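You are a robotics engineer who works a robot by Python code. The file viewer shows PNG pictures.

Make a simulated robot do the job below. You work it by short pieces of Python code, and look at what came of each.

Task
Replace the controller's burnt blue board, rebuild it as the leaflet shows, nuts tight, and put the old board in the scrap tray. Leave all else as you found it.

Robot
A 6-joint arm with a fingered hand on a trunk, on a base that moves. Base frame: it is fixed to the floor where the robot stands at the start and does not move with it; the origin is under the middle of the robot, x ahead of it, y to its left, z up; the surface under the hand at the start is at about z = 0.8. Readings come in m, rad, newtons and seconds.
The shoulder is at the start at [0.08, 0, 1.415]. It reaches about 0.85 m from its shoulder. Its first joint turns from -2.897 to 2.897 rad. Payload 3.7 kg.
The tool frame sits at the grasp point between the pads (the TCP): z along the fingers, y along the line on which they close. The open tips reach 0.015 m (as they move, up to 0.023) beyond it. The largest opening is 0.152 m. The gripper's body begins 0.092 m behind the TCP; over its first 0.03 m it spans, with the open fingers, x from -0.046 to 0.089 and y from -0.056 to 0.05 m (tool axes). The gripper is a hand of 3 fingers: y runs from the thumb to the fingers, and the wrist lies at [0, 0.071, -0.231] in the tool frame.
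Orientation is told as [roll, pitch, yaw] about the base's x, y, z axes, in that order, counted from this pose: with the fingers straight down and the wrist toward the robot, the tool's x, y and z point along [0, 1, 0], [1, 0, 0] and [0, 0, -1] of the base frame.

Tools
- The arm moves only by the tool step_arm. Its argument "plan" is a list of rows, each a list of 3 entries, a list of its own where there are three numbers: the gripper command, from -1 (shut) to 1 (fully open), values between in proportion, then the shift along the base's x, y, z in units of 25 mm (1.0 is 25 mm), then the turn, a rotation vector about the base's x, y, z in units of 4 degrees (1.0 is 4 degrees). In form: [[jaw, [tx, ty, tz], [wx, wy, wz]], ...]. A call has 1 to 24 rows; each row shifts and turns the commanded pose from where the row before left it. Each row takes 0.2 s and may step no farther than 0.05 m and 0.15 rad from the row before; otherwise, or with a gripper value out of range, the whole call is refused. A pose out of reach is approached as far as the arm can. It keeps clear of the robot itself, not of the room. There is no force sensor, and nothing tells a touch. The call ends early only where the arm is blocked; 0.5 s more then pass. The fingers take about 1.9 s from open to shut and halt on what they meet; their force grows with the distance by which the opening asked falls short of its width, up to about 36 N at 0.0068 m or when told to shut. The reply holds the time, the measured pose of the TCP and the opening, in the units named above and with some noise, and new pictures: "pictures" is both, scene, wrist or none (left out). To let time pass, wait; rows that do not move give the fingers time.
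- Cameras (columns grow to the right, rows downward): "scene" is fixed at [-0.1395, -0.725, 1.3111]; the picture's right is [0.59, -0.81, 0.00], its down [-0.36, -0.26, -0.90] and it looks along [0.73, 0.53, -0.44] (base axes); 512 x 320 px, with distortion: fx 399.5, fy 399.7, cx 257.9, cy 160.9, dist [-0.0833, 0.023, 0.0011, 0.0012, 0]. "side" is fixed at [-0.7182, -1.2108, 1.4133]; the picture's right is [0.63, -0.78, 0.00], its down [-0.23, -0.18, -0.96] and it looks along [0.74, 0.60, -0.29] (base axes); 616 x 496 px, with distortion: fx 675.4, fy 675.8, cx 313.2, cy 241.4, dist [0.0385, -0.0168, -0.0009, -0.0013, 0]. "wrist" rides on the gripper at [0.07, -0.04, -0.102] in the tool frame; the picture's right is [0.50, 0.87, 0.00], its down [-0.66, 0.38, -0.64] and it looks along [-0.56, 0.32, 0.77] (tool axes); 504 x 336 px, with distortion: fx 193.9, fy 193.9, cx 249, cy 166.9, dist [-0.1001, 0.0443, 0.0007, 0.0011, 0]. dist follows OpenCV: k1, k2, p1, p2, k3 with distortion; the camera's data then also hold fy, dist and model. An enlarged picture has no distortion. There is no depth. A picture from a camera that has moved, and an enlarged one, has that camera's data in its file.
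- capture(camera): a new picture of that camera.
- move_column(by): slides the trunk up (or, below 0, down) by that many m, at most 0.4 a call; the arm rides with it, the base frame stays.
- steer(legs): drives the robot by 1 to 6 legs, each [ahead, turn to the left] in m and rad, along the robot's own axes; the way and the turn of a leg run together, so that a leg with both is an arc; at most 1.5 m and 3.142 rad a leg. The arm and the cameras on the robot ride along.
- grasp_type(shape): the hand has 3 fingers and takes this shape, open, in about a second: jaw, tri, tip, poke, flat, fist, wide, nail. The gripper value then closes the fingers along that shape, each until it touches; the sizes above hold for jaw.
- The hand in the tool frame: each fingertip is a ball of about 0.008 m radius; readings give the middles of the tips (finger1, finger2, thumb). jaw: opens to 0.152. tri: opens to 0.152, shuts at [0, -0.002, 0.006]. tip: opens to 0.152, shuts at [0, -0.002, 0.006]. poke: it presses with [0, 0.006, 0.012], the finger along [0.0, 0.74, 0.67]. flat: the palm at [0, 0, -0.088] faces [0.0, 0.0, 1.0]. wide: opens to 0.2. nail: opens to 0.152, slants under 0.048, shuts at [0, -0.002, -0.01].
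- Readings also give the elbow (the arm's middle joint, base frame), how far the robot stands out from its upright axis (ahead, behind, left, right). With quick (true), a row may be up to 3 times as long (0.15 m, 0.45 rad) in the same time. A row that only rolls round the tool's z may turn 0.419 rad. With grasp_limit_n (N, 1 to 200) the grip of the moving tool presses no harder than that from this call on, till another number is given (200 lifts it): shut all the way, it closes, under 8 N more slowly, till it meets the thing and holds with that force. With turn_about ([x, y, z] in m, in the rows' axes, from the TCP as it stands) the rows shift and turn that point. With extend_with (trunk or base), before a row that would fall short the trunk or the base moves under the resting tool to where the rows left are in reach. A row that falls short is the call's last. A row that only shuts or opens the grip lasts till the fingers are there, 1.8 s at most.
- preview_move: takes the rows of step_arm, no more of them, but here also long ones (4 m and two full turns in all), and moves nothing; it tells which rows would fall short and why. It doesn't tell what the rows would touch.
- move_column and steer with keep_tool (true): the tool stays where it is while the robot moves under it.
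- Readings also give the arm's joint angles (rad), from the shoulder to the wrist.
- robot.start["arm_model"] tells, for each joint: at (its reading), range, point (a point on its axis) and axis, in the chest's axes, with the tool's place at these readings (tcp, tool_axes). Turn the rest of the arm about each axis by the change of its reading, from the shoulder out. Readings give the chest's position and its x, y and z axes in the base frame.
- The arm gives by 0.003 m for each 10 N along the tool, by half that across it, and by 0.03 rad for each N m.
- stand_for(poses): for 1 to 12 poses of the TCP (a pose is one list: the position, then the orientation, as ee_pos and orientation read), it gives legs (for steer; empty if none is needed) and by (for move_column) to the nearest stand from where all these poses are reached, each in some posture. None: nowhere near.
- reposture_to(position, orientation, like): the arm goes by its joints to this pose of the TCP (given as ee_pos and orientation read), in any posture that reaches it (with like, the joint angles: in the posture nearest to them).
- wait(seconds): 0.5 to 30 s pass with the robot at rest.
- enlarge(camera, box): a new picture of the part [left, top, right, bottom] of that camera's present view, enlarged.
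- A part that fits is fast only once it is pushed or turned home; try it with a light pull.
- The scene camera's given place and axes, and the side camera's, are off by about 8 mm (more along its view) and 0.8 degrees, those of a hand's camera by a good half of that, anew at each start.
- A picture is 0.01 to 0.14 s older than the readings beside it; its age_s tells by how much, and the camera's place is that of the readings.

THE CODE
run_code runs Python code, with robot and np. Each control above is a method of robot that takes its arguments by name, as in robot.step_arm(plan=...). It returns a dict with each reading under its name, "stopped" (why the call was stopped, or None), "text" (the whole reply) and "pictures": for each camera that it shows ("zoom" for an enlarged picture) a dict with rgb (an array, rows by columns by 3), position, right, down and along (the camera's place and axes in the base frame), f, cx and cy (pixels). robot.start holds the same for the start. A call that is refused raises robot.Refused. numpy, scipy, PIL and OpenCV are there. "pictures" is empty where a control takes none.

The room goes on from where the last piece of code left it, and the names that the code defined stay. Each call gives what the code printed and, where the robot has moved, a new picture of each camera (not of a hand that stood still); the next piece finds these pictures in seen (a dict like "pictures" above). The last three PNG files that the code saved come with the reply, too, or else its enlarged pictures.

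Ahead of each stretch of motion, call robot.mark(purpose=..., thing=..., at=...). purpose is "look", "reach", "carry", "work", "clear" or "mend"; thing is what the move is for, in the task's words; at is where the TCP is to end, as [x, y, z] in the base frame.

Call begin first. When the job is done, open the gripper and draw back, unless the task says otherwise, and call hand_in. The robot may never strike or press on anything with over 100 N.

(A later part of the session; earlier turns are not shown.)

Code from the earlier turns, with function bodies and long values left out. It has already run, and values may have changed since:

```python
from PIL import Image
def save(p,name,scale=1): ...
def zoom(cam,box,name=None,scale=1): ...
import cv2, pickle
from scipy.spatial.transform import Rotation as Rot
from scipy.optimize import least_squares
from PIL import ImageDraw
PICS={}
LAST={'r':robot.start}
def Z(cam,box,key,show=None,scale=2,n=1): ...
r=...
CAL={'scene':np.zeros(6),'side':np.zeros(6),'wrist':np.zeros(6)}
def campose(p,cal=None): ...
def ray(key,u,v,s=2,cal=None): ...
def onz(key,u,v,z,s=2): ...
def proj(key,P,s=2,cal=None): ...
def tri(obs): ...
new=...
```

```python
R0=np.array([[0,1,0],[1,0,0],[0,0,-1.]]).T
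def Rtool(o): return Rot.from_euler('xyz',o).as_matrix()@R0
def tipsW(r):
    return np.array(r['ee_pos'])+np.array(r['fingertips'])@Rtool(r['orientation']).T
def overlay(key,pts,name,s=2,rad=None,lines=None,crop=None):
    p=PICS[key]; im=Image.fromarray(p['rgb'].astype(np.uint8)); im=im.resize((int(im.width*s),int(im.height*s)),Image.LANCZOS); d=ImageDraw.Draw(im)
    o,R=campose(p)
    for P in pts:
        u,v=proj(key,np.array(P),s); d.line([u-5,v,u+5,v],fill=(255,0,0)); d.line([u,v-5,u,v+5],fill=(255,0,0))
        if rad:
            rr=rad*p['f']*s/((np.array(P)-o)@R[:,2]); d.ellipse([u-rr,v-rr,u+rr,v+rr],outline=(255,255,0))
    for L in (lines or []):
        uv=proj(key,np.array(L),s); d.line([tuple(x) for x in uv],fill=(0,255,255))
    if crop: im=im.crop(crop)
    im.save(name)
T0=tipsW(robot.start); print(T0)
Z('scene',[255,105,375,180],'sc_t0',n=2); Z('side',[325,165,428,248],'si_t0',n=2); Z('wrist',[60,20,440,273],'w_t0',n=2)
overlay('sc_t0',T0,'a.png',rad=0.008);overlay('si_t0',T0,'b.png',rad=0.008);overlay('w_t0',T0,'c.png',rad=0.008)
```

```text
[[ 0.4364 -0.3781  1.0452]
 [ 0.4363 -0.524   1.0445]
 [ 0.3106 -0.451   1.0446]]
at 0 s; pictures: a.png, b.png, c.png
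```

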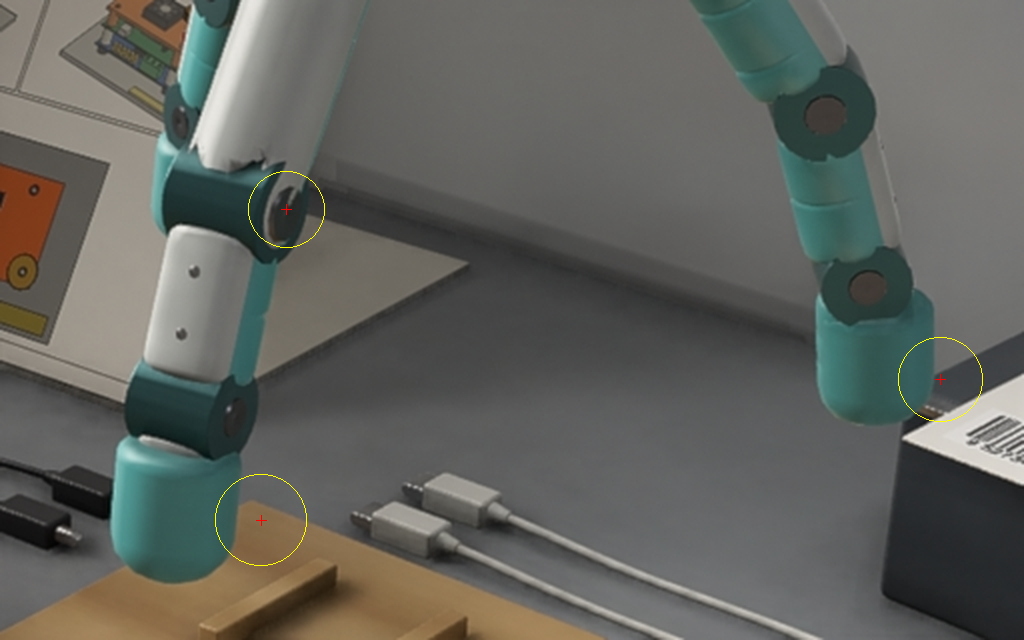

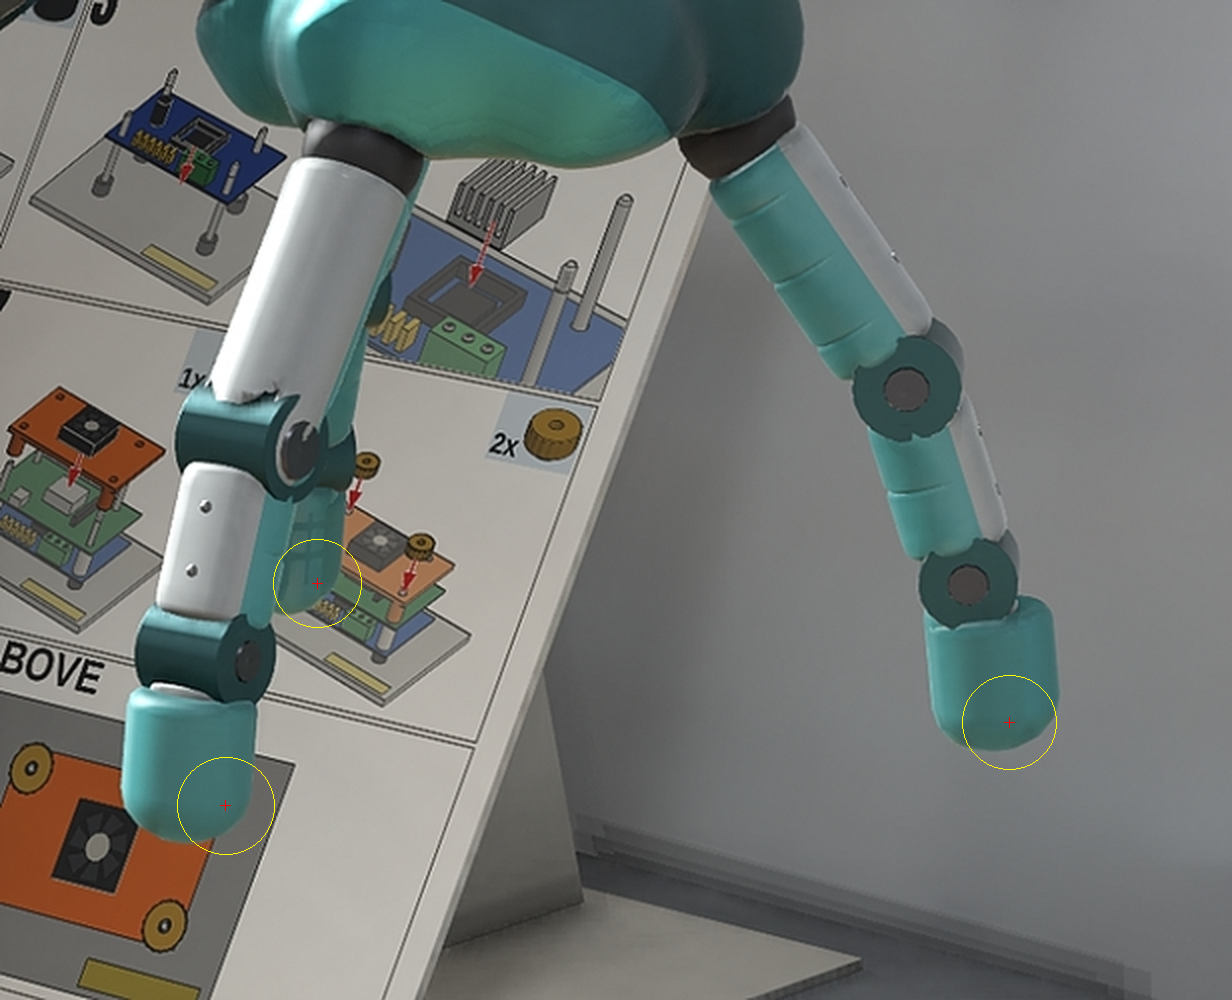

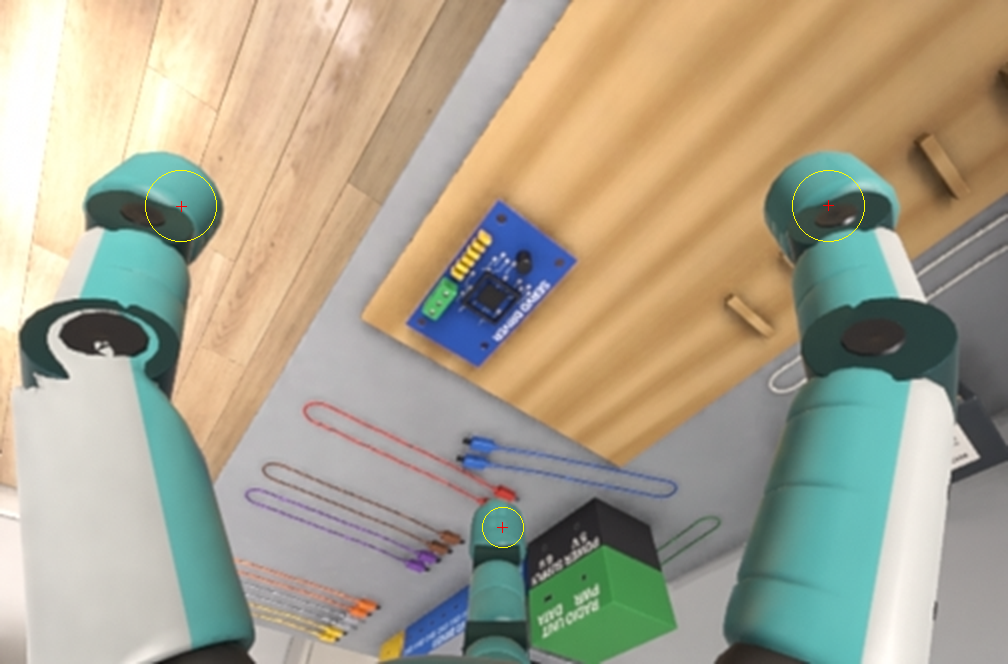

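```python
AM=robot.start['arm_model']; q0=np.array(AM['at']); QR=np.array(AM['range']); PT=np.array(AM['point']); AX=np.array(AM['axis'])
JI=[0,1,3,4,5,6]
def fk(q,chest=np.array([0,0,1.415]),full=False):
    R=np.eye(3); t=np.zeros(3); pts=[]
    for i in JI:
        pts.append(R@PT[i]+t+chest)
        Ri=Rot.from_rotvec(AX[i]/np.linalg.norm(AX[i])*(q[i]-q0[i])).as_matrix()
        t=t+R@(PT[i]-Ri@PT[i]); R=R@Ri
    P=R@np.array(AM['tcp'])+t+chest; Rt=R@np.array(AM['tool_axes']).T
    return (P,Rt,pts) if full else (P,Rt)
def ik(P,yaw,qs,chest=np.array([0,0,1.415])):
    Rd=Rtool([0,0,yaw])
    def f(x):
        q=np.zeros(7);q[JI]=x;p,R=fk(q,chest)
        return np.r_[p-P,0.3*Rot.from_matrix(R@Rd.T).as_rotvec()]
    s=least_squares(f,np.array(qs)[JI],method='lm'); q=np.zeros(7);q[JI]=s.x
    return q,np.linalg.norm(s.fun)
def margin(q): return min(min(q[i]-QR[i,0],QR[i,1]-q[i]) for i in JI)
def track(P,chest):
    q=q0.copy(); P0=fk(q0,chest)[0]
    for a in np.linspace(0,1,8): q,e=ik(P0+(np.array(P)-P0)*a,0,q,chest)
    out={0:(q,e)}
    for sg in(1,-1):
        qq=q.copy()
        for k in range(1,25):
            qq,e=ik(np.array(P),sg*k*np.radians(15),qq,chest); out[sg*k*15]=(qq.copy(),e)
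    return out
for zc in [1.48,1.415,1.3,1.2,1.1]:
  for P in [(0.5,-0.13,0.89),(0.57,-0.02,0.89)]:
    o=track(P,np.array([0,0,zc])); ok=[k for k in sorted(o) if o[k][1]<1e-3 and margin(o[k][0])>0.02]
    print(zc,P,ok)
o=track((0.5,-0.13,0.89),np.array([0,0,1.415]))
for k in sorted(o)[::2]: print(k,o[k][0],round(o[k][1],4))
```

```text
1.48 (0.5, -0.13, 0.89) [-180, -165, -150, -135, -120, -105, -90, -75, 30]
1.48 (0.57, -0.02, 0.89) [105, 120, 135, 150, 165]
1.415 (0.5, -0.13, 0.89) []
1.415 (0.57, -0.02, 0.89) [-165, -150, -135, -120, -105, -90, -75, -60, 60, 75, 90, 105, 120, 135, 150, 165]
1.3 (0.5, -0.13, 0.89) []
1.3 (0.57, -0.02, 0.89) []
1.2 (0.5, -0.13, 0.89) []
1.2 (0.57, -0.02, 0.89) []
1.1 (0.5, -0.13, 0.89) []
1.1 (0.57, -0.02, 0.89) []
-360 [ 0.2594  1.169   0.     -0.2864  6.1176 -1.564  -0.1994] 0.0
-330 [ 0.1946  1.2253  0.     -0.4529  5.8357 -1.3582 -0.4891] 0.0
-300 [ 0.1503  1.2901  0.     -0.6726  5.5271 -1.0599 -0.6662] 0.0
-270 [ 0.1407  1.3392  0.     -0.8822  5.0964 -0.7564 -0.69  ] 0.0
-240 [ 0.1774  1.3657  0.     -1.0438  4.4143 -0.5395 -0.4898] 0.0
-210 [ 0.2584  1.3746  0.     -1.1293  3.5263 -0.465  -0.1421] 0.0
-180 [ 0.3568  1.3741  0.     -1.1222  2.6216 -0.469   0.1941] 0.0
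-150 [ 0.4323  1.3632  0.     -1.024   1.7493 -0.5628  0.5346] 0.0
-120 [ 0.4617  1.3334  0.     -0.8535  1.11   -0.7984  0.6991] 0.0
-90 [ 0.4461  1.2813  0.     -0.6398  0.7057 -1.1064  0.6482] 0.0
-60 [ 0.3979  1.2156  0.     -0.423   0.4057 -1.3968  0.4525] 0.0
-30 [ 0.3313  1.1641  0.     -0.2726  0.1232 -1.5804  0.1493] 0.0
0 [ 0.2594  1.169   0.     -0.2864 -0.1656 -1.564  -0.1994] 0.0
30 [ 0.1946  1.2253  0.     -0.4529 -0.4475 -1.3582 -0.4891] 0.0
60 [ 0.1503  1.2901  0.     -0.6726 -0.7561 -1.0599 -0.6662] 0.0
90 [ 0.1407  1.3392  0.     -0.8822 -1.1868 -0.7564 -0.69  ] 0.0
120 [ 0.1774  1.3657  0.     -1.0438 -1.8689 -0.5395 -0.4898] 0.0
150 [ 0.2584  1.3746  0.     -1.1293 -2.7568 -0.465  -0.1421] 0.0
180 [ 0.3568  1.3741  0.     -1.1222 -3.6616 -0.469   0.1941] 0.0
210 [ 0.4323  1.3632  0.     -1.024  -4.5339 -0.5628  0.5346] 0.0
240 [ 0.4617  1.3334  0.     -0.8535 -5.1731 -0.7984  0.6991] 0.0
270 [ 0.4461  1.2813  0.     -0.6398 -5.5775 -1.1064  0.6482] 0.0
300 [ 0.3979  1.2156  0.     -0.423  -5.8775 -1.3968  0.4525] 0.0
330 [ 0.3313  1.1641  0.     -0.2726 -6.16   -1.5804  0.1493] 0.0
360 [ 0.2594  1.169   0.     -0.2864 -6.4488 -1.564  -0.1994] 0.0
at 0 s; pictures: none, as the robot has not moved
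```

```python
def ik(P,yaw,qs,chest=np.array([0,0,1.415])):
    Rd=Rtool([0,0,yaw])
    def f(x):
        q=np.zeros(7);q[JI]=x;p,R=fk(q,chest)
        return np.r_[p-P,0.3*Rot.from_matrix(R@Rd.T).as_rotvec()]
    lo=np.full(6,-20.);hi=np.full(6,20.);lo[2]=0.03
    x0=np.array(qs)[JI];x0[2]=max(x0[2],0.2)
    s=least_squares(f,x0,bounds=(lo,hi),xtol=1e-7,ftol=1e-7); q=np.zeros(7);q[JI]=s.x
    return q,np.linalg.norm(s.fun)
def track(P,chest,N=13):
    q=q0.copy(); P0=fk(q0,chest)[0]
    for a in np.linspace(0,1,4): q,e=ik(P0+(np.array(P)-P0)*a,0,q,chest)
    out={0:(q,e)}
    for sg in(1,-1):
        qq=q.copy()
        for k in range(1,N):
            qq,e=ik(np.array(P),sg*k*np.radians(15),qq,chest); out[sg*k*15]=(qq.copy(),e)
    return out
for zc in [1.48,1.415,1.33,1.25]:
  for P in [(0.5,-0.13,0.89),(0.57,-0.02,0.89)]:
    o=track(P,np.array([0,0,zc])); ok=[k for k in sorted(o) if o[k][1]<1e-3 and margin(o[k][0])>0.02]
    print(zc,P,ok)
o=track((0.5,-0.13,0.89),np.array([0,0,1.415]))
for k in sorted(o)[::2]: print(k,o[k][0],round(o[k][1],4))
```

```text
1.48 (0.5, -0.13, 0.89) [30]
1.48 (0.57, -0.02, 0.89) []
1.415 (0.5, -0.13, 0.89) [-180, -165, -150, -135, -120, -105, -90, 45, 60, 75, 90, 105, 120, 135, 150]
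1.415 (0.57, -0.02, 0.89) [-60]
1.33 (0.5, -0.13, 0.89) []
1.33 (0.57, -0.02, 0.89) [-165, -150, -135, -120, -105, -90, 75, 90, 105, 120, 135, 150, 165]
1.25 (0.5, -0.13, 0.89) []
1.25 (0.57, -0.02, 0.89) [-165, -150, -135, -120, -105, 105, 120, 135, 150, 165]
-180 [ 0.3565  0.2255  0.      1.5935  0.2467 -1.1639  2.7646] 0.0
-150 [ 0.432   0.2926  0.      1.4955  0.565  -1.3723  2.1917] 0.0
-120 [ 0.4616  0.4015  0.      1.3251  0.6992 -1.6502  1.7186] 0.0
-90 [ 0.446   0.5273  0.      1.1114  0.6612 -1.9055  1.2632] 0.0
-60 [ 0.3979  0.6457  0.      0.8945  0.4617 -2.0809  0.7652] 0.0
-30 [ 0.3313  0.7233  0.      0.7439  0.1476 -2.1512  0.2295] 0.0
0 [ 0.2594  0.7164  0.      0.7576 -0.1977 -2.1464 -0.3091] 0.0
30 [ 0.1947  0.63    0.      0.924  -0.5001 -2.0613 -0.8419] 0.0
60 [ 0.1504  0.5089  0.      1.1437 -0.6772 -1.8714 -1.3319] 0.0
90 [ 0.1407  0.384   0.      1.3532 -0.6905 -1.6088 -1.7849] 0.0
120 [ 0.1773  0.2796  0.      1.5147 -0.5298 -1.3342 -2.2679] 0.0
150 [ 0.2582  0.2207  0.      1.6003 -0.1861 -1.1469 -2.8589] 0.0
180 [ 0.3565  0.2255  0.      1.5935  0.2467 -1.1639 -3.5186] 0.0
at 0 s; pictures: none, as the robot has not moved
```

```python
def iks(P,yaw,chest):
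    az=np.arctan2(P[1]-chest[1],P[0]-0.08-chest[0]); rel=yaw-az
    seed=np.array([-az,0.45,0,1.2,-0.6*np.sin(rel),-1.65-0.5*np.cos(rel),-rel])
    return ik(np.array(P),yaw,seed,chest)
places={'stack_lo':(0.54,-0.07,0.82),'stack_hi':(0.54,-0.07,0.92),'nutFR':(0.51,-0.13,0.89),'rest1':(0.66,-0.28,0.82),'rest2':(0.64,-0.43,0.82),'new':(0.43,-0.55,0.82),'matmid':(0.5,-0.3,0.82),'tray':(0.52,0.21,0.83)}
for zc in [1.48,1.415,1.35]:
  print('chest',zc)
  for n,P in places.items():
    s=''
    for y in range(-217,174,15):
        q,e=iks(P,np.radians(y),np.array([0,0,zc])); m=margin(q)
        s+= '#' if (e<1e-3 and m>0.08) else ('+' if e<1e-3 and m>0 else '.')
        if y in(-187,-97,-7,83): s=s[:-1]+'['+s[-1]+']'
    print('%9s'%n,s, iks(P,np.radians(-7),np.array([0,0,zc]))[0][[3,5]], iks(P,np.radians(-187),np.array([0,0,zc]))[0][[3,6]])
```

```text
chest 1.48
 stack_lo ..[.]###..[.].....[.].....[.]..###. [ 0.2357 -1.5841] [0.8025 3.0754]
 stack_hi ..[.]#####[#]##...[.]...##[#]#####. [ 0.2357 -1.8116] [1.3678 3.1002]
    nutFR ..[#]#####[#]#....[.]...##[#]####+. [ 0.2357 -1.7463] [1.3112 2.8768]
    rest1 ..[.].....[.].....[.].....[.]...... [ 0.2362 -1.462 ] [0.2358 2.1713]
    rest2 ..[.].....[.].....[.].....[.]...... [ 0.2354 -1.384 ] [0.2358 1.8606]
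      new ..[.].....[.].....[.].....[.]...... [ 0.2358 -1.3252] [0.2361 1.5326]
   matmid ..[.].....[.].....[.].....[.]...... [ 0.2356 -1.5116] [0.2358 1.8606]
     tray ..[.]..###[.].....[.].....[.].....# [ 0.2359 -1.5341] [0.5359 4.2819]
chest 1.415
 stack_lo ..[.]#####[#].....[.]....#[#]#####. [ 0.2357 -1.7312] [1.2136 3.095 ]
 stack_hi ..[.]#####[#]#....[.]...+#[#]#####. [ 0.5919 -2.1449] [1.5933 3.107 ]
    nutFR ..[+]#####[#]+....[.]..+##[#]####.. [ 0.6083 -2.0888] [1.5634 2.9227]
    rest1 ..[.].....[.].....[.].....[.]...... [ 0.2355 -1.5769] [0.2357 2.3411]
    rest2 ..[.].....[.].....[.].....[.]...... [ 0.2355 -1.4865] [0.2357 2.0073]
      new ..[.].....[.].....[.].....[.]...... [ 0.2356 -1.432 ] [0.2361 1.6495]
   matmid .#[#]##...[.].....[.].....[#]###... [ 0.2356 -1.6477] [0.8021 2.3162]
     tray ..[.]..###[#]##...[.].....[.]..#### [ 0.236  -1.6752] [1.062  3.9775]
chest 1.35
 stack_lo ..[.]#####[#]####.[.].####[#]#####. [ 0.2357 -1.8803] [1.4802 3.1036]
 stack_hi ..[.]#####[+].....[.].....[+]#####. [ 0.9265 -2.4376] [1.7613 3.1123]
    nutFR ..[+]#####[+].....[.]....+[#]####.. [ 0.9684 -2.3917] [1.7538 2.9566]
    rest1 ..[.].....[.].....[.].....[.]...... [ 0.2355 -1.6961] [0.2357 2.463 ]
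    rest2 ..[.].....[.].....[.].....[.]...... [ 0.2357 -1.5932] [0.2358 2.1309]
      new ..[.].....[.].....[.].....[.]...... [ 0.2355 -1.5431] [0.2358 1.7582]
   matmid .#[#]####.[.].....[.]...##[#]###... [ 0.2356 -1.7862] [1.1559 2.4783]
     tray ..[.]..###[#]####.[.].....[#]###### [ 0.2357 -1.8171] [1.3436 3.8442]
at 0 s; pictures: none, as the robot has not moved
```

```python
import time
t=time.time()
# analytic-ish feasibility via wrist centre
def feas(d,h,rel):
    q,e=iks((0.08+d,0,1.415-h),np.radians(rel),np.array([0,0,1.415]))
    if e>5e-4: return '.'
    m=margin(q)
    if m<0: return 'x'
    return '#' if (m>0.08 and q[3]>0.5) else '+'
for d in [0.32,0.36,0.40,0.44,0.48]:
    for h in [0.53,0.56,0.59,0.62,0.65]:
        print(d,h,''.join(feas(d,h,r) for r in range(0,181,15)))
print(time.time()-t)
```

```text
0.32 0.53 xxxxxx######x
0.32 0.56 xxxxx+######x
0.32 0.59 xxxxx#######x
0.32 0.62 xxx+########x
0.32 0.65 ++##########x
0.36 0.53 xxxxxx######x
0.36 0.56 xxxxx+######x
0.36 0.59 xxxx+#######x
0.36 0.62 +++#########x
0.36 0.65 ############x
0.4 0.53 xxxxx+######x
0.4 0.56 xxxx+#######x
0.4 0.59 ++++########x
0.4 0.62 ..+#########x
0.4 0.65 ....+#######x
0.44 0.53 xxxx+#######x
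0.44 0.56 ++##########x
0.44 0.59 ....########x
0.44 0.62 .....+######x
0.44 0.65 .......#####x
0.48 0.53 ....########x
0.48 0.56 .....#######x
0.48 0.59 ......+#####x
0.48 0.62 ........####x
0.48 0.65 .........+##x
9.391636610031128
at 0 s; pictures: none, as the robot has not moved
```

```python
Z('side',[0,230,330,496],'si_base','a.png'); Z('scene',[0,100,352,320],'sc_edge','b.png')
```

```text
at 0 s; pictures: a.png, b.png
```

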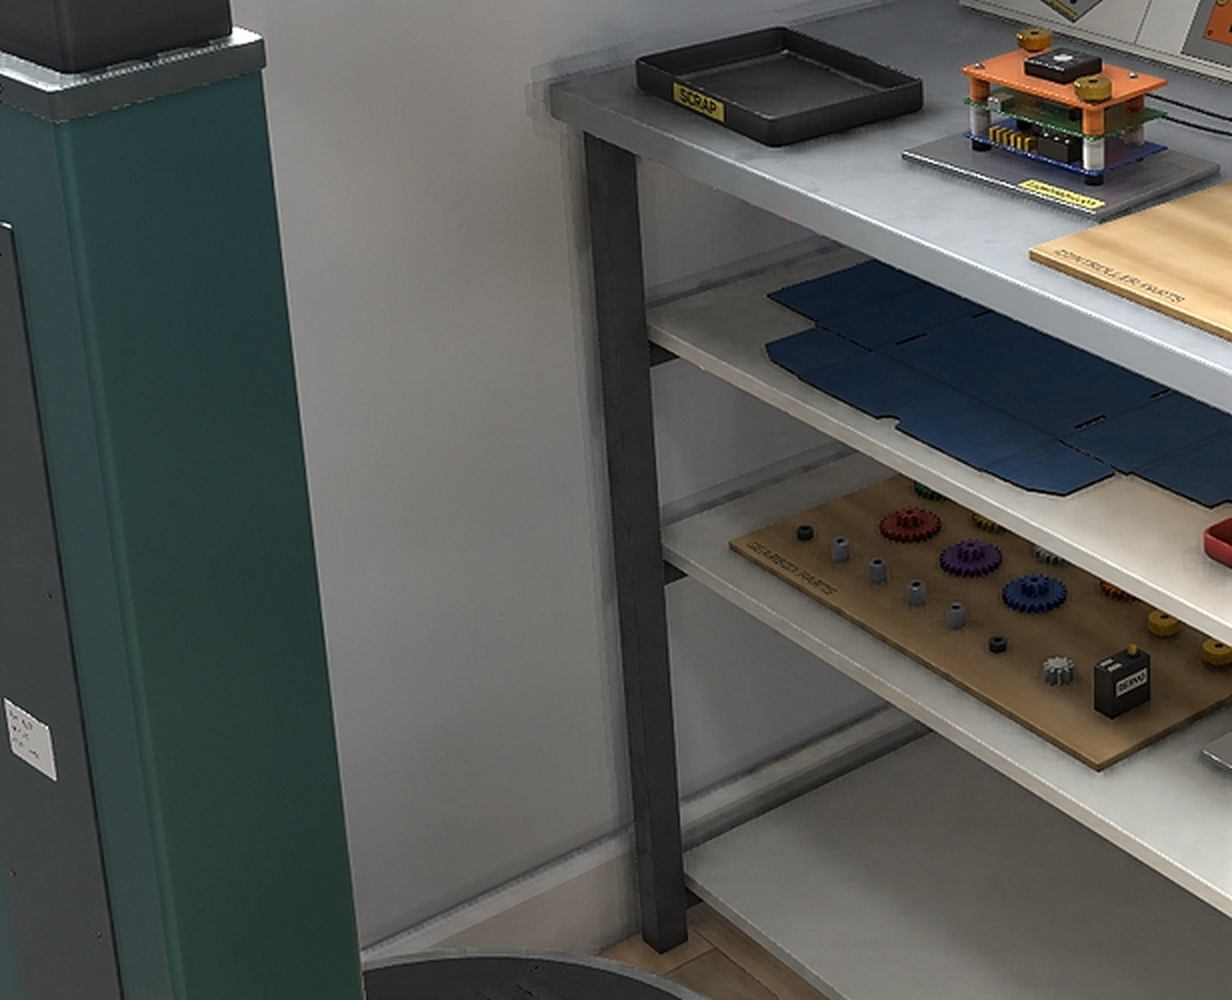

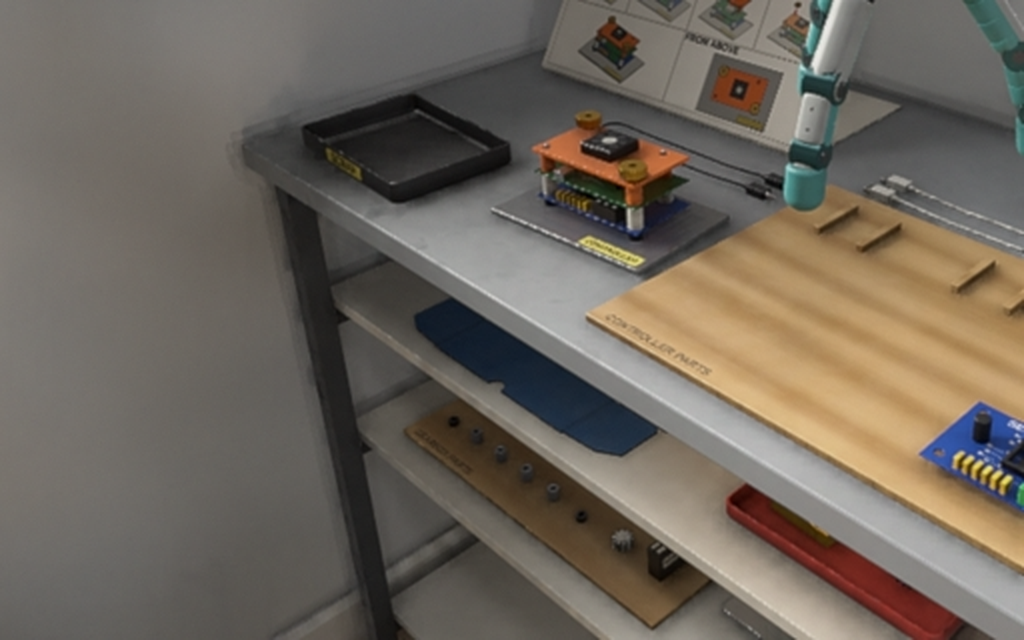

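```python
print('edge',[onz('sc_edge',*uv,0.8) for uv in [(243,143),(600,378),(990,632)]])
print('edge',[onz('si_base',*uv,0.8) for uv in [(553,84),(1232,375)]])
print('edge wrist',[onz('w_t0',*uv,0.8) for uv in [(503,0),(215,482)]])
print('mat wrist',[onz('w_t0',*uv,0.806) for uv in [(570,0),(362,320),(622,467)]])
print('leg foot',onz('si_base',660,952,0.0))
for z in(0.25,0.3,0.35): print('base rim',z,[np.round(np.linalg.norm(onz('si_base',*uv,z)[:2]),3) for uv in [(365,962),(500,949),(620,963),(710,998)]])
print('leaflet',onz('sc_edge',543,66,0.8),onz('sc_edge',785,148,0.8))
def chk(S,zc,P,yawd):
    ch=np.array([S[0]-0.08,S[1],zc]); q,e=iks(P,np.radians(yawd),ch)
    az=np.degrees(np.arctan2(P[1]-S[1],P[0]-S[0]))
    return '%s(rel%d m%.2f e%.2f)'%('ok' if e<5e-4 and margin(q)>0.03 else 'NO',yawd-az,margin(q),q[3])
for S in [(0.11,-0.12),(0.12,-0.17),(0.11,-0.22)]:
  for zc in(1.30,1.35):
    print(S,zc,[n+':'+chk(S,zc,P,y) for n,P,y in [('lo',(0.53,-0.07,0.82),-127),('hi',(0.53,-0.07,0.93),-127),('r1',(0.65,-0.28,0.82),-127),('r2',(0.63,-0.43,0.82),-127),('new',(0.42,-0.55,0.82),-127),('newhi',(0.42,-0.55,0.87),-127),('tray',(0.52,0.21,0.83),-120)]])
    print(S,zc,[n+':'+chk(S,zc,P,y) for n,P,y in [('lo',(0.53,-0.07,0.82),113),('hi',(0.53,-0.07,0.93),113),('r1',(0.65,-0.28,0.82),113),('r2',(0.63,-0.43,0.82),113),('new',(0.42,-0.55,0.82),113),('newhi',(0.42,-0.55,0.87),113),('tray',(0.52,0.21,0.83),173)]])
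```

```text
edge [array([0.4402, 0.3941, 0.8   ]), array([ 0.3532, -0.2233,  0.8   ]), array([ 0.3064, -0.5672,  0.8   ])]
edge [array([0.4588, 0.3749, 0.8   ]), array([ 0.3592, -0.3811,  0.8   ])]
edge wrist [array([ 0.3584, -0.3888,  0.8   ]), array([ 0.2881, -0.9305,  0.8   ])]
mat wrist [array([ 0.3911, -0.3698,  0.806 ]), array([ 0.3608, -0.6316,  0.806 ]), array([ 0.6719, -0.671 ,  0.806 ])]
leg foot [0.4794 0.3413 0.    ]
base rim 0.25 [np.float64(0.256), np.float64(0.253), np.float64(0.254), np.float64(0.256)]
base rim 0.3 [np.float64(0.184), np.float64(0.187), np.float64(0.201), np.float64(0.221)]
base rim 0.35 [np.float64(0.113), np.float64(0.125), np.float64(0.162), np.float64(0.202)]
leaflet [0.8071 0.3001 0.8   ] [ 0.7807 -0.1004  0.8   ]
(0.11, -0.12) 1.3 ['lo:ok(rel-133 m0.48 e1.71)', 'hi:ok(rel-133 m0.16 e1.95)', 'r1:ok(rel-110 m0.57 e0.60)', 'r2:NO(rel-96 m0.20 e0.24)', 'new:NO(rel-72 m0.20 e0.24)', 'newhi:ok(rel-72 m0.12 e0.72)', 'tray:ok(rel-158 m0.30 e1.33)']
(0.11, -0.12) 1.3 ['lo:ok(rel106 m0.24 e1.57)', 'hi:NO(rel106 m-0.03 e1.81)', 'r1:ok(rel129 m0.76 e0.86)', 'r2:ok(rel143 m0.40 e0.44)', 'new:ok(rel167 m0.14 e1.30)', 'newhi:ok(rel167 m0.10 e1.44)', 'tray:ok(rel134 m0.65 e1.22)']
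(0.11, -0.12) 1.35 ['lo:ok(rel-133 m0.64 e1.56)', 'hi:ok(rel-133 m0.30 e1.86)', 'r1:NO(rel-110 m0.20 e0.24)', 'r2:NO(rel-96 m0.20 e0.24)', 'new:NO(rel-72 m0.20 e0.24)', 'newhi:NO(rel-72 m0.20 e0.24)', 'tray:ok(rel-158 m0.36 e1.16)']
(0.11, -0.12) 1.35 ['lo:ok(rel106 m0.38 e1.41)', 'hi:ok(rel106 m0.09 e1.72)', 'r1:ok(rel129 m0.48 e0.52)', 'r2:NO(rel143 m0.20 e0.24)', 'new:ok(rel167 m0.18 e1.12)', 'newhi:ok(rel167 m0.14 e1.30)', 'tray:ok(rel134 m0.81 e1.03)']
(0.12, -0.17) 1.3 ['lo:ok(rel-140 m0.53 e1.74)', 'hi:ok(rel-140 m0.20 e1.98)', 'r1:ok(rel-115 m0.58 e0.92)', 'r2:NO(rel-99 m0.20 e0.24)', 'new:ok(rel-75 m0.11 e0.99)', 'newhi:NO(rel-75 m-0.03 e1.16)', 'tray:ok(rel-163 m0.22 e1.19)']
(0.12, -0.17) 1.3 ['lo:ok(rel99 m0.17 e1.54)', 'hi:NO(rel99 m-0.09 e1.78)', 'r1:ok(rel124 m0.65 e1.01)', 'r2:ok(rel140 m0.75 e0.87)', 'new:ok(rel164 m0.17 e1.54)', 'newhi:ok(rel164 m0.13 e1.66)', 'tray:ok(rel129 m0.69 e1.01)']
(0.12, -0.17) 1.35 ['lo:ok(rel-140 m0.67 e1.59)', 'hi:ok(rel-140 m0.35 e1.89)', 'r1:ok(rel-115 m0.59 e0.62)', 'r2:NO(rel-99 m0.20 e0.24)', 'new:ok(rel-75 m0.28 e0.73)', 'newhi:ok(rel-75 m0.11 e0.99)', 'tray:ok(rel-163 m0.27 e1.00)']
(0.12, -0.17) 1.35 ['lo:ok(rel99 m0.31 e1.38)', 'hi:NO(rel99 m0.02 e1.69)', 'r1:ok(rel124 m0.73 e0.76)', 'r2:ok(rel140 m0.50 e0.53)', 'new:ok(rel164 m0.21 e1.37)', 'newhi:ok(rel164 m0.17 e1.54)', 'tray:ok(rel129 m0.73 e0.77)']
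(0.11, -0.22) 1.3 ['lo:ok(rel-146 m0.49 e1.66)', 'hi:ok(rel-146 m0.27 e1.90)', 'r1:ok(rel-120 m0.63 e0.96)', 'r2:ok(rel-105 m0.49 e0.52)', 'new:ok(rel-80 m0.06 e1.25)', 'newhi:NO(rel-80 m-0.06 e1.39)', 'tray:ok(rel-166 m0.19 e0.87)']
(0.11, -0.22) 1.3 ['lo:ok(rel93 m0.16 e1.38)', 'hi:NO(rel93 m-0.09 e1.63)', 'r1:ok(rel119 m0.62 e0.95)', 'r2:ok(rel134 m0.79 e0.94)', 'new:ok(rel159 m0.26 e1.67)', 'newhi:ok(rel159 m0.21 e1.79)', 'tray:ok(rel126 m0.40 e0.43)']
(0.11, -0.22) 1.35 ['lo:ok(rel-146 m0.57 e1.51)', 'hi:ok(rel-146 m0.41 e1.81)', 'r1:ok(rel-120 m0.65 e0.68)', 'r2:NO(rel-105 m0.20 e0.24)', 'new:ok(rel-80 m0.21 e1.06)', 'newhi:ok(rel-80 m0.06 e1.25)', 'tray:ok(rel-166 m0.27 e0.55)']
(0.11, -0.22) 1.35 ['lo:ok(rel93 m0.30 e1.21)', 'hi:NO(rel93 m0.01 e1.53)', 'r1:ok(rel119 m0.63 e0.66)', 'r2:ok(rel134 m0.61 e0.65)', 'new:ok(rel159 m0.31 e1.51)', 'newhi:ok(rel159 m0.26 e1.67)', 'tray:NO(rel126 m0.20 e0.24)']
at 0 s; pictures: none, as the robot has not moved
```

```python
LOG=[]
CMD={'p':np.array(robot.start['ee_pos']),'yaw':0.0,'jaw':1.0}
def rec(r,tag=''):
    LAST['r']=r; LOG.append((tag,{k:v for k,v in r.items() if k not in('pictures',)}))
    p=np.array(r['ee_pos']); o=np.array(r['orientation'])
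    print(tag,'t=%.1f'%r['clock'],'pos',p,'ori',o,'err mm',np.round((p-CMD['p'])*1000,1),'dyaw %.3f'%((o[2]-CMD['yaw']+np.pi)%(2*np.pi)-np.pi),'open',r['opening'],'stopped',r['stopped'])
    print('   q',r['joint angles'],'chest',r['chest position'],'tips',r['fingertips'])
    return r
P=np.array([0.535,-0.115,0.99]); yaw=np.radians(-135)
q,e=iks(P,yaw,np.array([0,0,1.415])); print(q,e,margin(q))
robot.mark(purpose='reach',thing='the front nut of the controller',at=P.tolist())
r=robot.reposture_to(position=P.tolist(),orientation=[0,0,yaw],like=q.tolist())
CMD.update(p=P.copy(),yaw=yaw); rec(r,'hover'); print(r['text'])
```

```text
[ 0.3871  0.4833  0.      1.5741  0.6412 -1.709   2.1759] 1.9124446307628943e-11 0.2981645283420291
hover t=4.0 pos [ 0.5361 -0.1144  0.99  ] ori [ 0.004  0.003 -2.355] err mm [1.1 0.6 0. ] dyaw 0.001 open 0.1518 stopped None
   q [0.386, 0.48, 0.0, 1.581, 0.642, -1.709, 2.178] chest [-0.0004, -0.0009, 1.4161] tips [[0.0725, 0.042, 0.0052], [-0.0734, 0.0417, 0.006], [-0.0003, -0.0839, 0.0057]]
clock: 4.0
ee_pos: [0.5361, -0.1144, 0.99]
orientation: [0.004, 0.003, -2.355]
opening: 0.1518
shape: jaw
fingertips: [[0.0725, 0.042, 0.0052], [-0.0734, 0.0417, 0.006], [-0.0003, -0.0839, 0.0057]]
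joint angles: [0.386, 0.48, 0.0, 1.581, 0.642, -1.709, 2.178]
elbow: [0.2565, -0.0715, 1.1278]
trunk travel left (down, up): [-0.775, 0.065]
robot x, y, heading: [-0.002, 0.0002, -0.003]
stands out: [0.642, 0.268, 0.304, 0.304]
chest position: [-0.0004, -0.0009, 1.4161]
chest axes: [[1.0, 0.0, 0.0], [0.0, 1.0, 0.0001], [0.0, -0.0001, 1.0]]
at 4 s; pictures: scene, wrist, side
```

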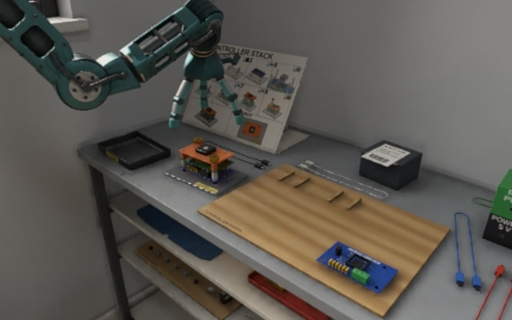

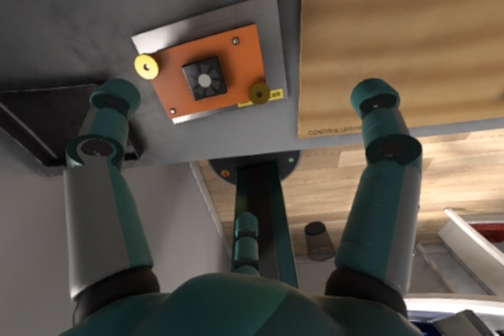

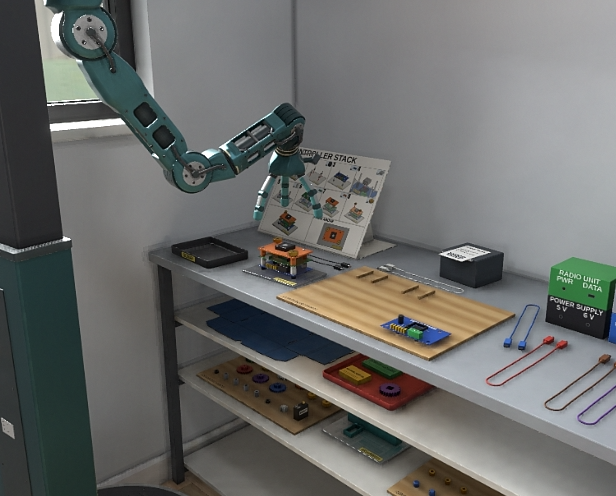

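```python
Z('wrist',[120,0,310,127],'w1','a.png',n=2)
Z('side',[320,152,400,216],'si_leaf','b.png',n=2)
Z('side',[245,160,348,243],'si_t1',n=2); Z('scene',[160,75,260,138],'sc_t1',n=2)
T1=tipsW(LAST['r']); overlay('si_t1',T1,'c.png',rad=0.008)
```

```text
at 4 s; pictures: a.png, b.png, c.png
```

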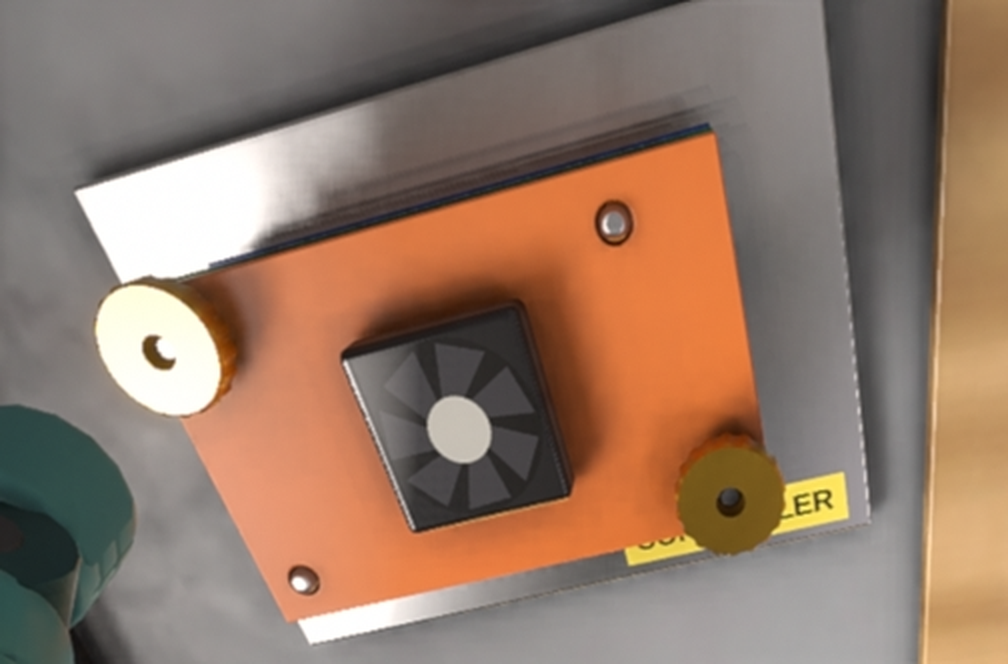

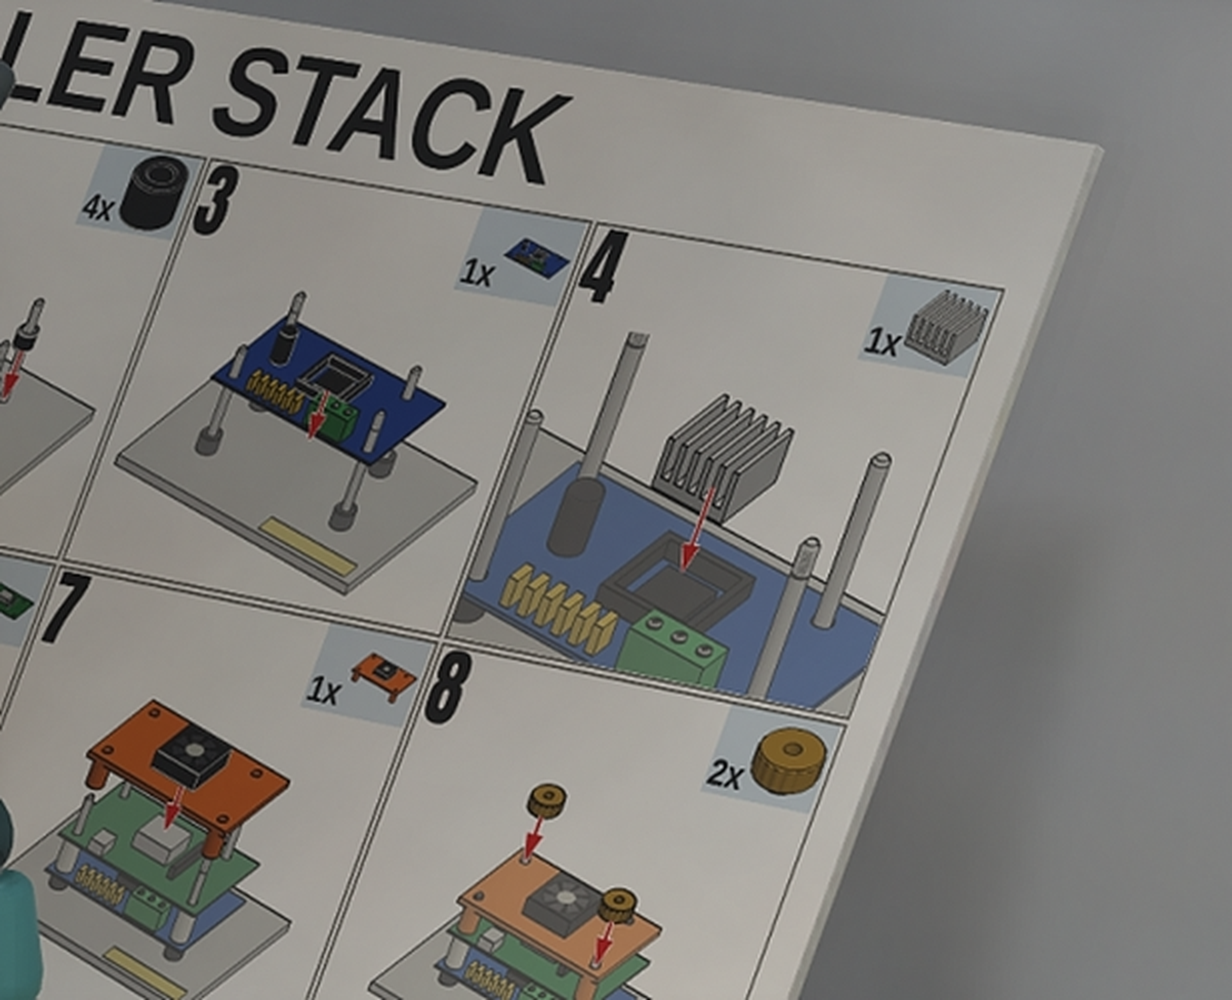

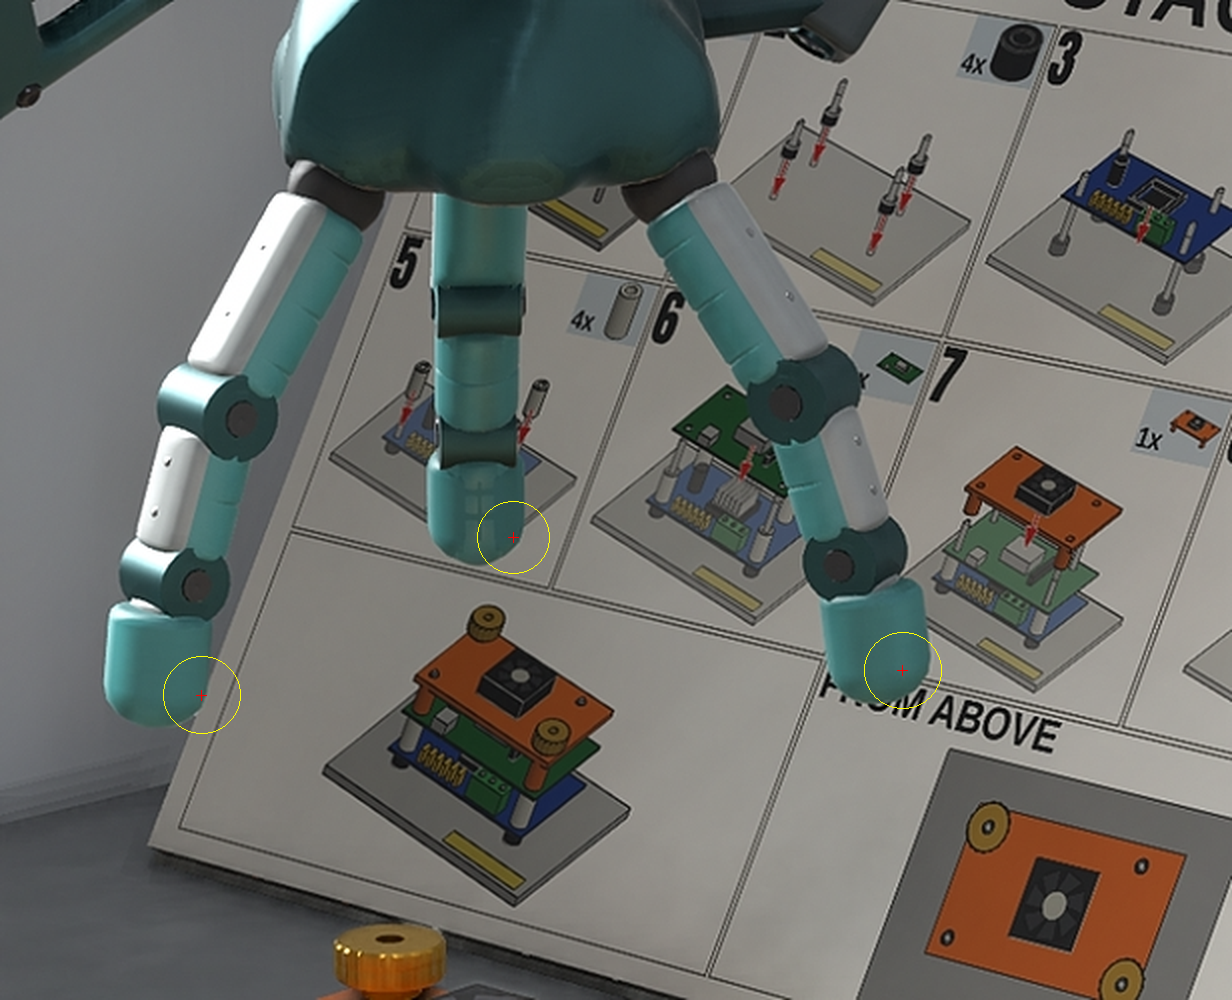

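```python
OBS=[]   # (pic key, point name, u, v, sigma px at display scale)
TIPOBS=[] # (pic key, reading, finger idx, u, v)
def add(key,d,sig=1.5,s=2):
    for n,uv in d.items(): OBS.append((key,n,(uv[0]+.5)*2/s-.5,(uv[1]+.5)*2/s-.5,sig*2/s))
def addtips(key,r,d,sig=3):
    for i,uv in d.items(): TIPOBS.append((key,r,i,uv[0],uv[1],sig))
for k,v in new.items():
    for kk,uv in zip(['sc_new','si_new','w_new'],v):
        if uv and sum(x is not None for x in v)>1: add(kk,{'n'+k:uv})
add('sc0',dict(nutBL=(421,72),nutFR=(608,283),oFL=(185,208),oFR=(614,369),oBR=(849,246),fan=(511,177),pFL=(246,195),pBR=(741,223),plFL=(13,468),plBR=(1018,497),bBR=(852,446),bFL=(202,406),bFR=(626,574),gFL=(194,305),gFR=(620,470),gBR=(850,344)))
add('si0',dict(nutBL=(508,199),nutFR=(695,352),oFL=(273,311),oFR=(697,433),oBR=(931,349),fan=(599,278),pFL=(334,299),pBR=(823,328),plFL=(86,577),plFR=(705,771),plBR=(1098,615),bBR=(931,563),bFL=(278,521),bFR=(698,649),gFL=(276,414),gFR=(697,537),gBR=(931,453)))
add('w1',dict(nutBL=(159,352),nutFR=(730,501),oFL=(285,621),oBR=(717,134),fan=(459,429),pFL=(299,582),pBR=(613,223),plFL=(309,644),plFR=(871,523),bBR=(710,124)))
R1=LAST['r']
addtips('si_t1',R1,{1:(156,675),2:(476,516),0:(878,653)})
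addtips('si_t0',robot.start,{2:(187,778),1:(994,687)})
addtips('sc_t0',robot.start,{2:(174,520),1:(877,366)})
def tipaxis(r,i,dr,dz):
    t=np.array(r['fingertips'][i]); u=np.array([[0.866,0.5,0],[-0.866,0.5,0],[0,-1,0]][i])
    return np.array(r['ee_pos'])+Rtool(r['orientation'])@(t+u*dr+np.array([0,0,-dz]))
PTS={}; PLANES=[]; EXTRA=[]
def bundle(verbose=True):
    names=sorted({o[1] for o in OBS if sum(x[1]==o[1] for x in OBS)>1})
    obs=[o for o in OBS if o[1] in names]
    stops={}
    for o in obs:
        p=PICS[o[0]]
        if p['cam']=='wrist': p['stop']=tuple(np.round(np.r_[p['position'],p['along']],5)); stops.setdefault(p['stop'],len(stops))
    X0=[PTS[n] if n in PTS else tri([(o[0],o[2],o[3]) for o in obs if o[1]==n])[0] for n in names]
    x0=np.r_[CAL['scene'],CAL['side'],CAL['wrist'],0.003,0.003,np.zeros(6*len(stops)),np.ravel(X0)]
    ni={n:i for i,n in enumerate(names)}; off=20+6*len(stops)
    keys=sorted({o[0] for o in obs}|{t[0] for t in TIPOBS})
    base={k:campose(PICS[k],{c:np.zeros(6) for c in CAL}) for k in keys}
    grp={k:(np.array([ni[o[1]] for o in obs if o[0]==k],int),np.array([[o[2],o[3]] for o in obs if o[0]==k]).reshape(-1,2),np.array([o[4] for o in obs if o[0]==k])) for k in keys}
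    ci={'scene':0,'side':6,'wrist':12}
    def pr(k,X,x):
        p=PICS[k]; o,R=base[k]; c=x[ci[p['cam']]:ci[p['cam']]+6].copy()
        if p['cam']=='wrist' and p.get('stop') in stops: j=20+6*stops[p['stop']]; c=c+x[j:j+6]
        o=o+R@c[:3]; R=R@cv2.Rodrigues(c[3:])[0]; q=(X-o)@R
        return (q[:,:2]/q[:,2:]*p['f']+[p['cx'],p['cy']]+0.5)*2-0.5
    def f(x,split=False):
        X=x[off:].reshape(-1,3); res=[]; det={}
        for k in keys:
            I,uv,sg=grp[k]
            if len(I): e=pr(k,X[I],x)-uv; res.append((e/sg[:,None]).ravel()); det[k]=(I,e)
        te=[]
        for k,r,i,u,v,sg in TIPOBS:
            e=pr(k,tipaxis(r,i,x[18],x[19])[None],x)[0]-[u,v]; res.append(e/sg); te.append((k,i,np.round(e,1)))
        res+= [x[0:6]/[.006,.006,.01,.009,.009,.009],x[6:12]/[.006,.006,.01,.009,.009,.009],x[12:18]/[.003,.003,.005,.005,.005,.005],(x[18:20]-0.003)/0.001,
               x[20:off]/np.tile([.0003]*3+[.001]*3,len(stops))]
        D={n:X[i] for n,i in ni.items()}
        for g in PLANES:
            zz=np.array([D[n][2] for n in g if n in D]); res.append((zz-zz.mean())/0.0002)
        for fn in EXTRA: res.append(np.atleast_1d(fn(D)))
        if split: return det,te
        return np.concatenate(res)
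    s=least_squares(f,x0,x_scale=1e-3,loss='soft_l1',f_scale=2); x=s.x
    for c,i in ci.items(): CAL[c]=x[i:i+6].copy()
    for n,i in ni.items(): PTS[n]=x[off+3*i:off+3*i+3].copy()
    STOPC.clear(); STOPC.update({k:x[20+6*j:26+6*j].copy() for k,j in stops.items()})
    cov=np.linalg.pinv(s.jac.T@s.jac); sd=np.sqrt(np.diag(cov))
    if verbose:
        print('cost',round(s.cost,1),'n',len(s.fun)-len(x),'tip',x[18:20])
        for c,i in ci.items(): print(c,np.round(CAL[c]*1000,1),'sd',np.round(sd[i:i+6]*1000,1))
        det,te=f(x,True)
        for k,(I,e) in det.items(): print(k,'rms %.1f'%np.sqrt((e**2).mean()),[(names[i],np.round(ee,1).tolist()) for i,ee in zip(I,e) if np.abs(ee).max()>3])
        print(te)
        for n,i in ni.items(): print(n,PTS[n],np.round(sd[off+3*i:off+3*i+3]*1000,1))
STOPC={}
PLANES+= [['nFL','nFR','nBR','nBL','nhFL','nhFR','nhBR'],['oFL','oFR','oBR'],['plFL','plFR','plBR'],['nutBL','nutFR'],['bBR','bFL','bFR'],['gBR','gFL','gFR']]
bundle()
```

```text
cost 17.0 n 89 tip [0.0024 0.0027]
scene [ 2.2 -2.9  5.8 -2.3 20.7  6.4] sd [1.5 1.5 2.6 1.7 1.7 1.9]
side [-1.3  1.5  3.  -0.4  4.7  6.6] sd [2.7 2.3 5.3 1.4 1.7 1.6]
wrist [ 1.9  2.4 -6.5  1.7  1.   0.7] sd [1.4 1.3 1.2 3.  3.7 2.8]
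sc0 rms 0.7 []
sc_new rms 0.4 []
si0 rms 0.7 []
si_new rms 0.4 []
w1 rms 0.3 []
w_new rms 0.6 []
[('si_t1', 1, array([0.5, 2.2])), ('si_t1', 2, array([ 0.9, -1.4])), ('si_t1', 0, array([ 1.6, -5.5])), ('si_t0', 2, array([ 0.1, -0. ])), ('si_t0', 1, array([0.7, 0.9])), ('sc_t0', 2, array([-0.2, -0.7])), ('sc_t0', 1, array([-0.6,  2.3]))]
bBR [ 0.603  -0.1425  0.8193] [0.8 0.8 1.3]
bFL [ 0.5341 -0.0088  0.8193] [1.2 1.4 1.3]
bFR [ 0.5288 -0.1383  0.8193] [1.  1.1 1.3]
fan [ 0.5684 -0.0762  0.8813] [0.8 0.9 1.2]
gBR [ 0.6035 -0.1422  0.8448] [1.7 1.4 1.5]
gFL [ 0.5344 -0.0089  0.8448] [1.7 1.8 1.5]
gFR [ 0.5284 -0.1386  0.8448] [1.6 1.4 1.5]
nBL [ 0.4866 -0.492   0.816 ] [1.2 0.7 1.4]
nBR [ 0.4695 -0.6204  0.8159] [1.3 1.  1.4]
nFL [ 0.4116 -0.4819  0.8159] [1.  0.6 1.4]
nFR [ 0.3947 -0.6105  0.816 ] [1.2 0.9 1.4]
nhBR [ 0.4629 -0.5966  0.816 ] [1.2 0.9 1.4]
nhFL [ 0.42   -0.4928  0.8161] [1.  0.6 1.4]
nhFR [ 0.4055 -0.6021  0.8161] [1.2 0.9 1.4]
nutBL [ 0.5985 -0.0226  0.8825] [0.9 1.  1.2]
nutFR [ 0.5382 -0.1298  0.8823] [0.8 0.8 1.2]
oBR [ 0.603  -0.1428  0.8692] [0.8 0.8 1.2]
oFL [ 0.5338 -0.0096  0.8693] [0.9 1.1 1.2]
oFR [ 0.5272 -0.1397  0.8692] [1.  1.  1.2]
pBR [ 0.5947 -0.1191  0.8716] [0.8 0.8 1.2]
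pFL [ 0.543  -0.0197  0.8717] [0.9 1.1 1.2]
plBR [ 0.6223 -0.1743  0.8081] [1.1 0.9 1.3]
plFL [0.5028 0.0212 0.8081] [0.8 1.2 1.3]
plFR [ 0.495  -0.1681  0.8081] [0.7 0.9 1.3]
at 4 s; pictures: none, as the robot has not moved
```

```python
print('edge',[onz('sc_edge',*uv,0.8) for uv in [(243,143),(600,378),(990,632)]], onz('si_base',1232,375,0.8))
for uv in [(183,256),(288,196),(297,305),(400,243),(543,410),(644,340),(680,469),(777,391)]: print('rest',onz('sc_rest',*uv,0.806))
print('mat', [onz('si_mat',*uv,0.806) for uv in [(42,472),(645,267),(1090,897)]])
print('tray',[onz('sc_tray',*uv,0.8) for uv in [(155,298),(470,495),(872,355)]])
def feasP(S,zc,P,rel):
    az=np.arctan2(P[1]-S[1],P[0]-S[0]); q,e=iks(P,az+np.radians(rel),np.array([S[0]-0.08,S[1],zc]))
    if e>5e-4: return '.'
    m=margin(q)
    if m<0: return 'x'
    return '#' if (m>0.08 and q[3]>0.5) else '+'
for S in [(0.14,-0.15),(0.16,-0.15)]:
  for n in('nutFR','nutBL'):
    P=PTS[n]+[0,0,0.001]
    for zc in [1.41,1.425,1.44,1.455,1.47]:
        print(S,n,zc,''.join(feasP(S,zc,P,-r) for r in range(0,171,10)))
```

```text
edge [array([0.4653, 0.3717, 0.8   ]), array([ 0.3685, -0.2359,  0.8   ]), array([ 0.3157, -0.577 ,  0.8   ])] [ 0.3581 -0.3874  0.8   ]
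rest [ 0.6436 -0.2598  0.806 ]
rest [ 0.7048 -0.2678  0.806 ]
rest [ 0.6367 -0.3104  0.806 ]
rest [ 0.6966 -0.3188  0.806 ]
rest [ 0.6235 -0.4099  0.806 ]
rest [ 0.6836 -0.4188  0.806 ]
rest [ 0.6165 -0.4604  0.806 ]
rest [ 0.6783 -0.4681  0.806 ]
mat [array([ 0.4214, -0.1736,  0.806 ]), array([ 0.7377, -0.215 ,  0.806 ]), array([ 0.3595, -0.6309,  0.806 ])]
tray [array([0.4986, 0.3078, 0.8   ]), array([0.4675, 0.1195, 0.8   ]), array([0.5982, 0.0932, 0.8   ])]
(0.14, -0.15) nutFR 1.41 xxxxxxxx##########
(0.14, -0.15) nutFR 1.425 xxxxxxx+##########
(0.14, -0.15) nutFR 1.44 xxxxxx+###########
(0.14, -0.15) nutFR 1.455 xxxxx++###########
(0.14, -0.15) nutFR 1.47 xxx+++############
(0.14, -0.15) nutBL 1.41 .....#############
(0.14, -0.15) nutBL 1.425 ......############
(0.14, -0.15) nutBL 1.44 .......###########
(0.14, -0.15) nutBL 1.455 ........##########
(0.14, -0.15) nutBL 1.47 .........#########
(0.16, -0.15) nutFR 1.41 xxxxxxxx+#########
(0.16, -0.15) nutFR 1.425 xxxxxxx+##########
(0.16, -0.15) nutFR 1.44 xxxxxxx+##########
(0.16, -0.15) nutFR 1.455 xxxxxx+###########
(0.16, -0.15) nutFR 1.47 xxxxx+############
(0.16, -0.15) nutBL 1.41 ++xx+++###########
(0.16, -0.15) nutBL 1.425 ...+##############
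(0.16, -0.15) nutBL 1.44 ....+#############
(0.16, -0.15) nutBL 1.455 ......############
(0.16, -0.15) nutBL 1.47 .......###########
at 4 s; pictures: none, as the robot has not moved
```

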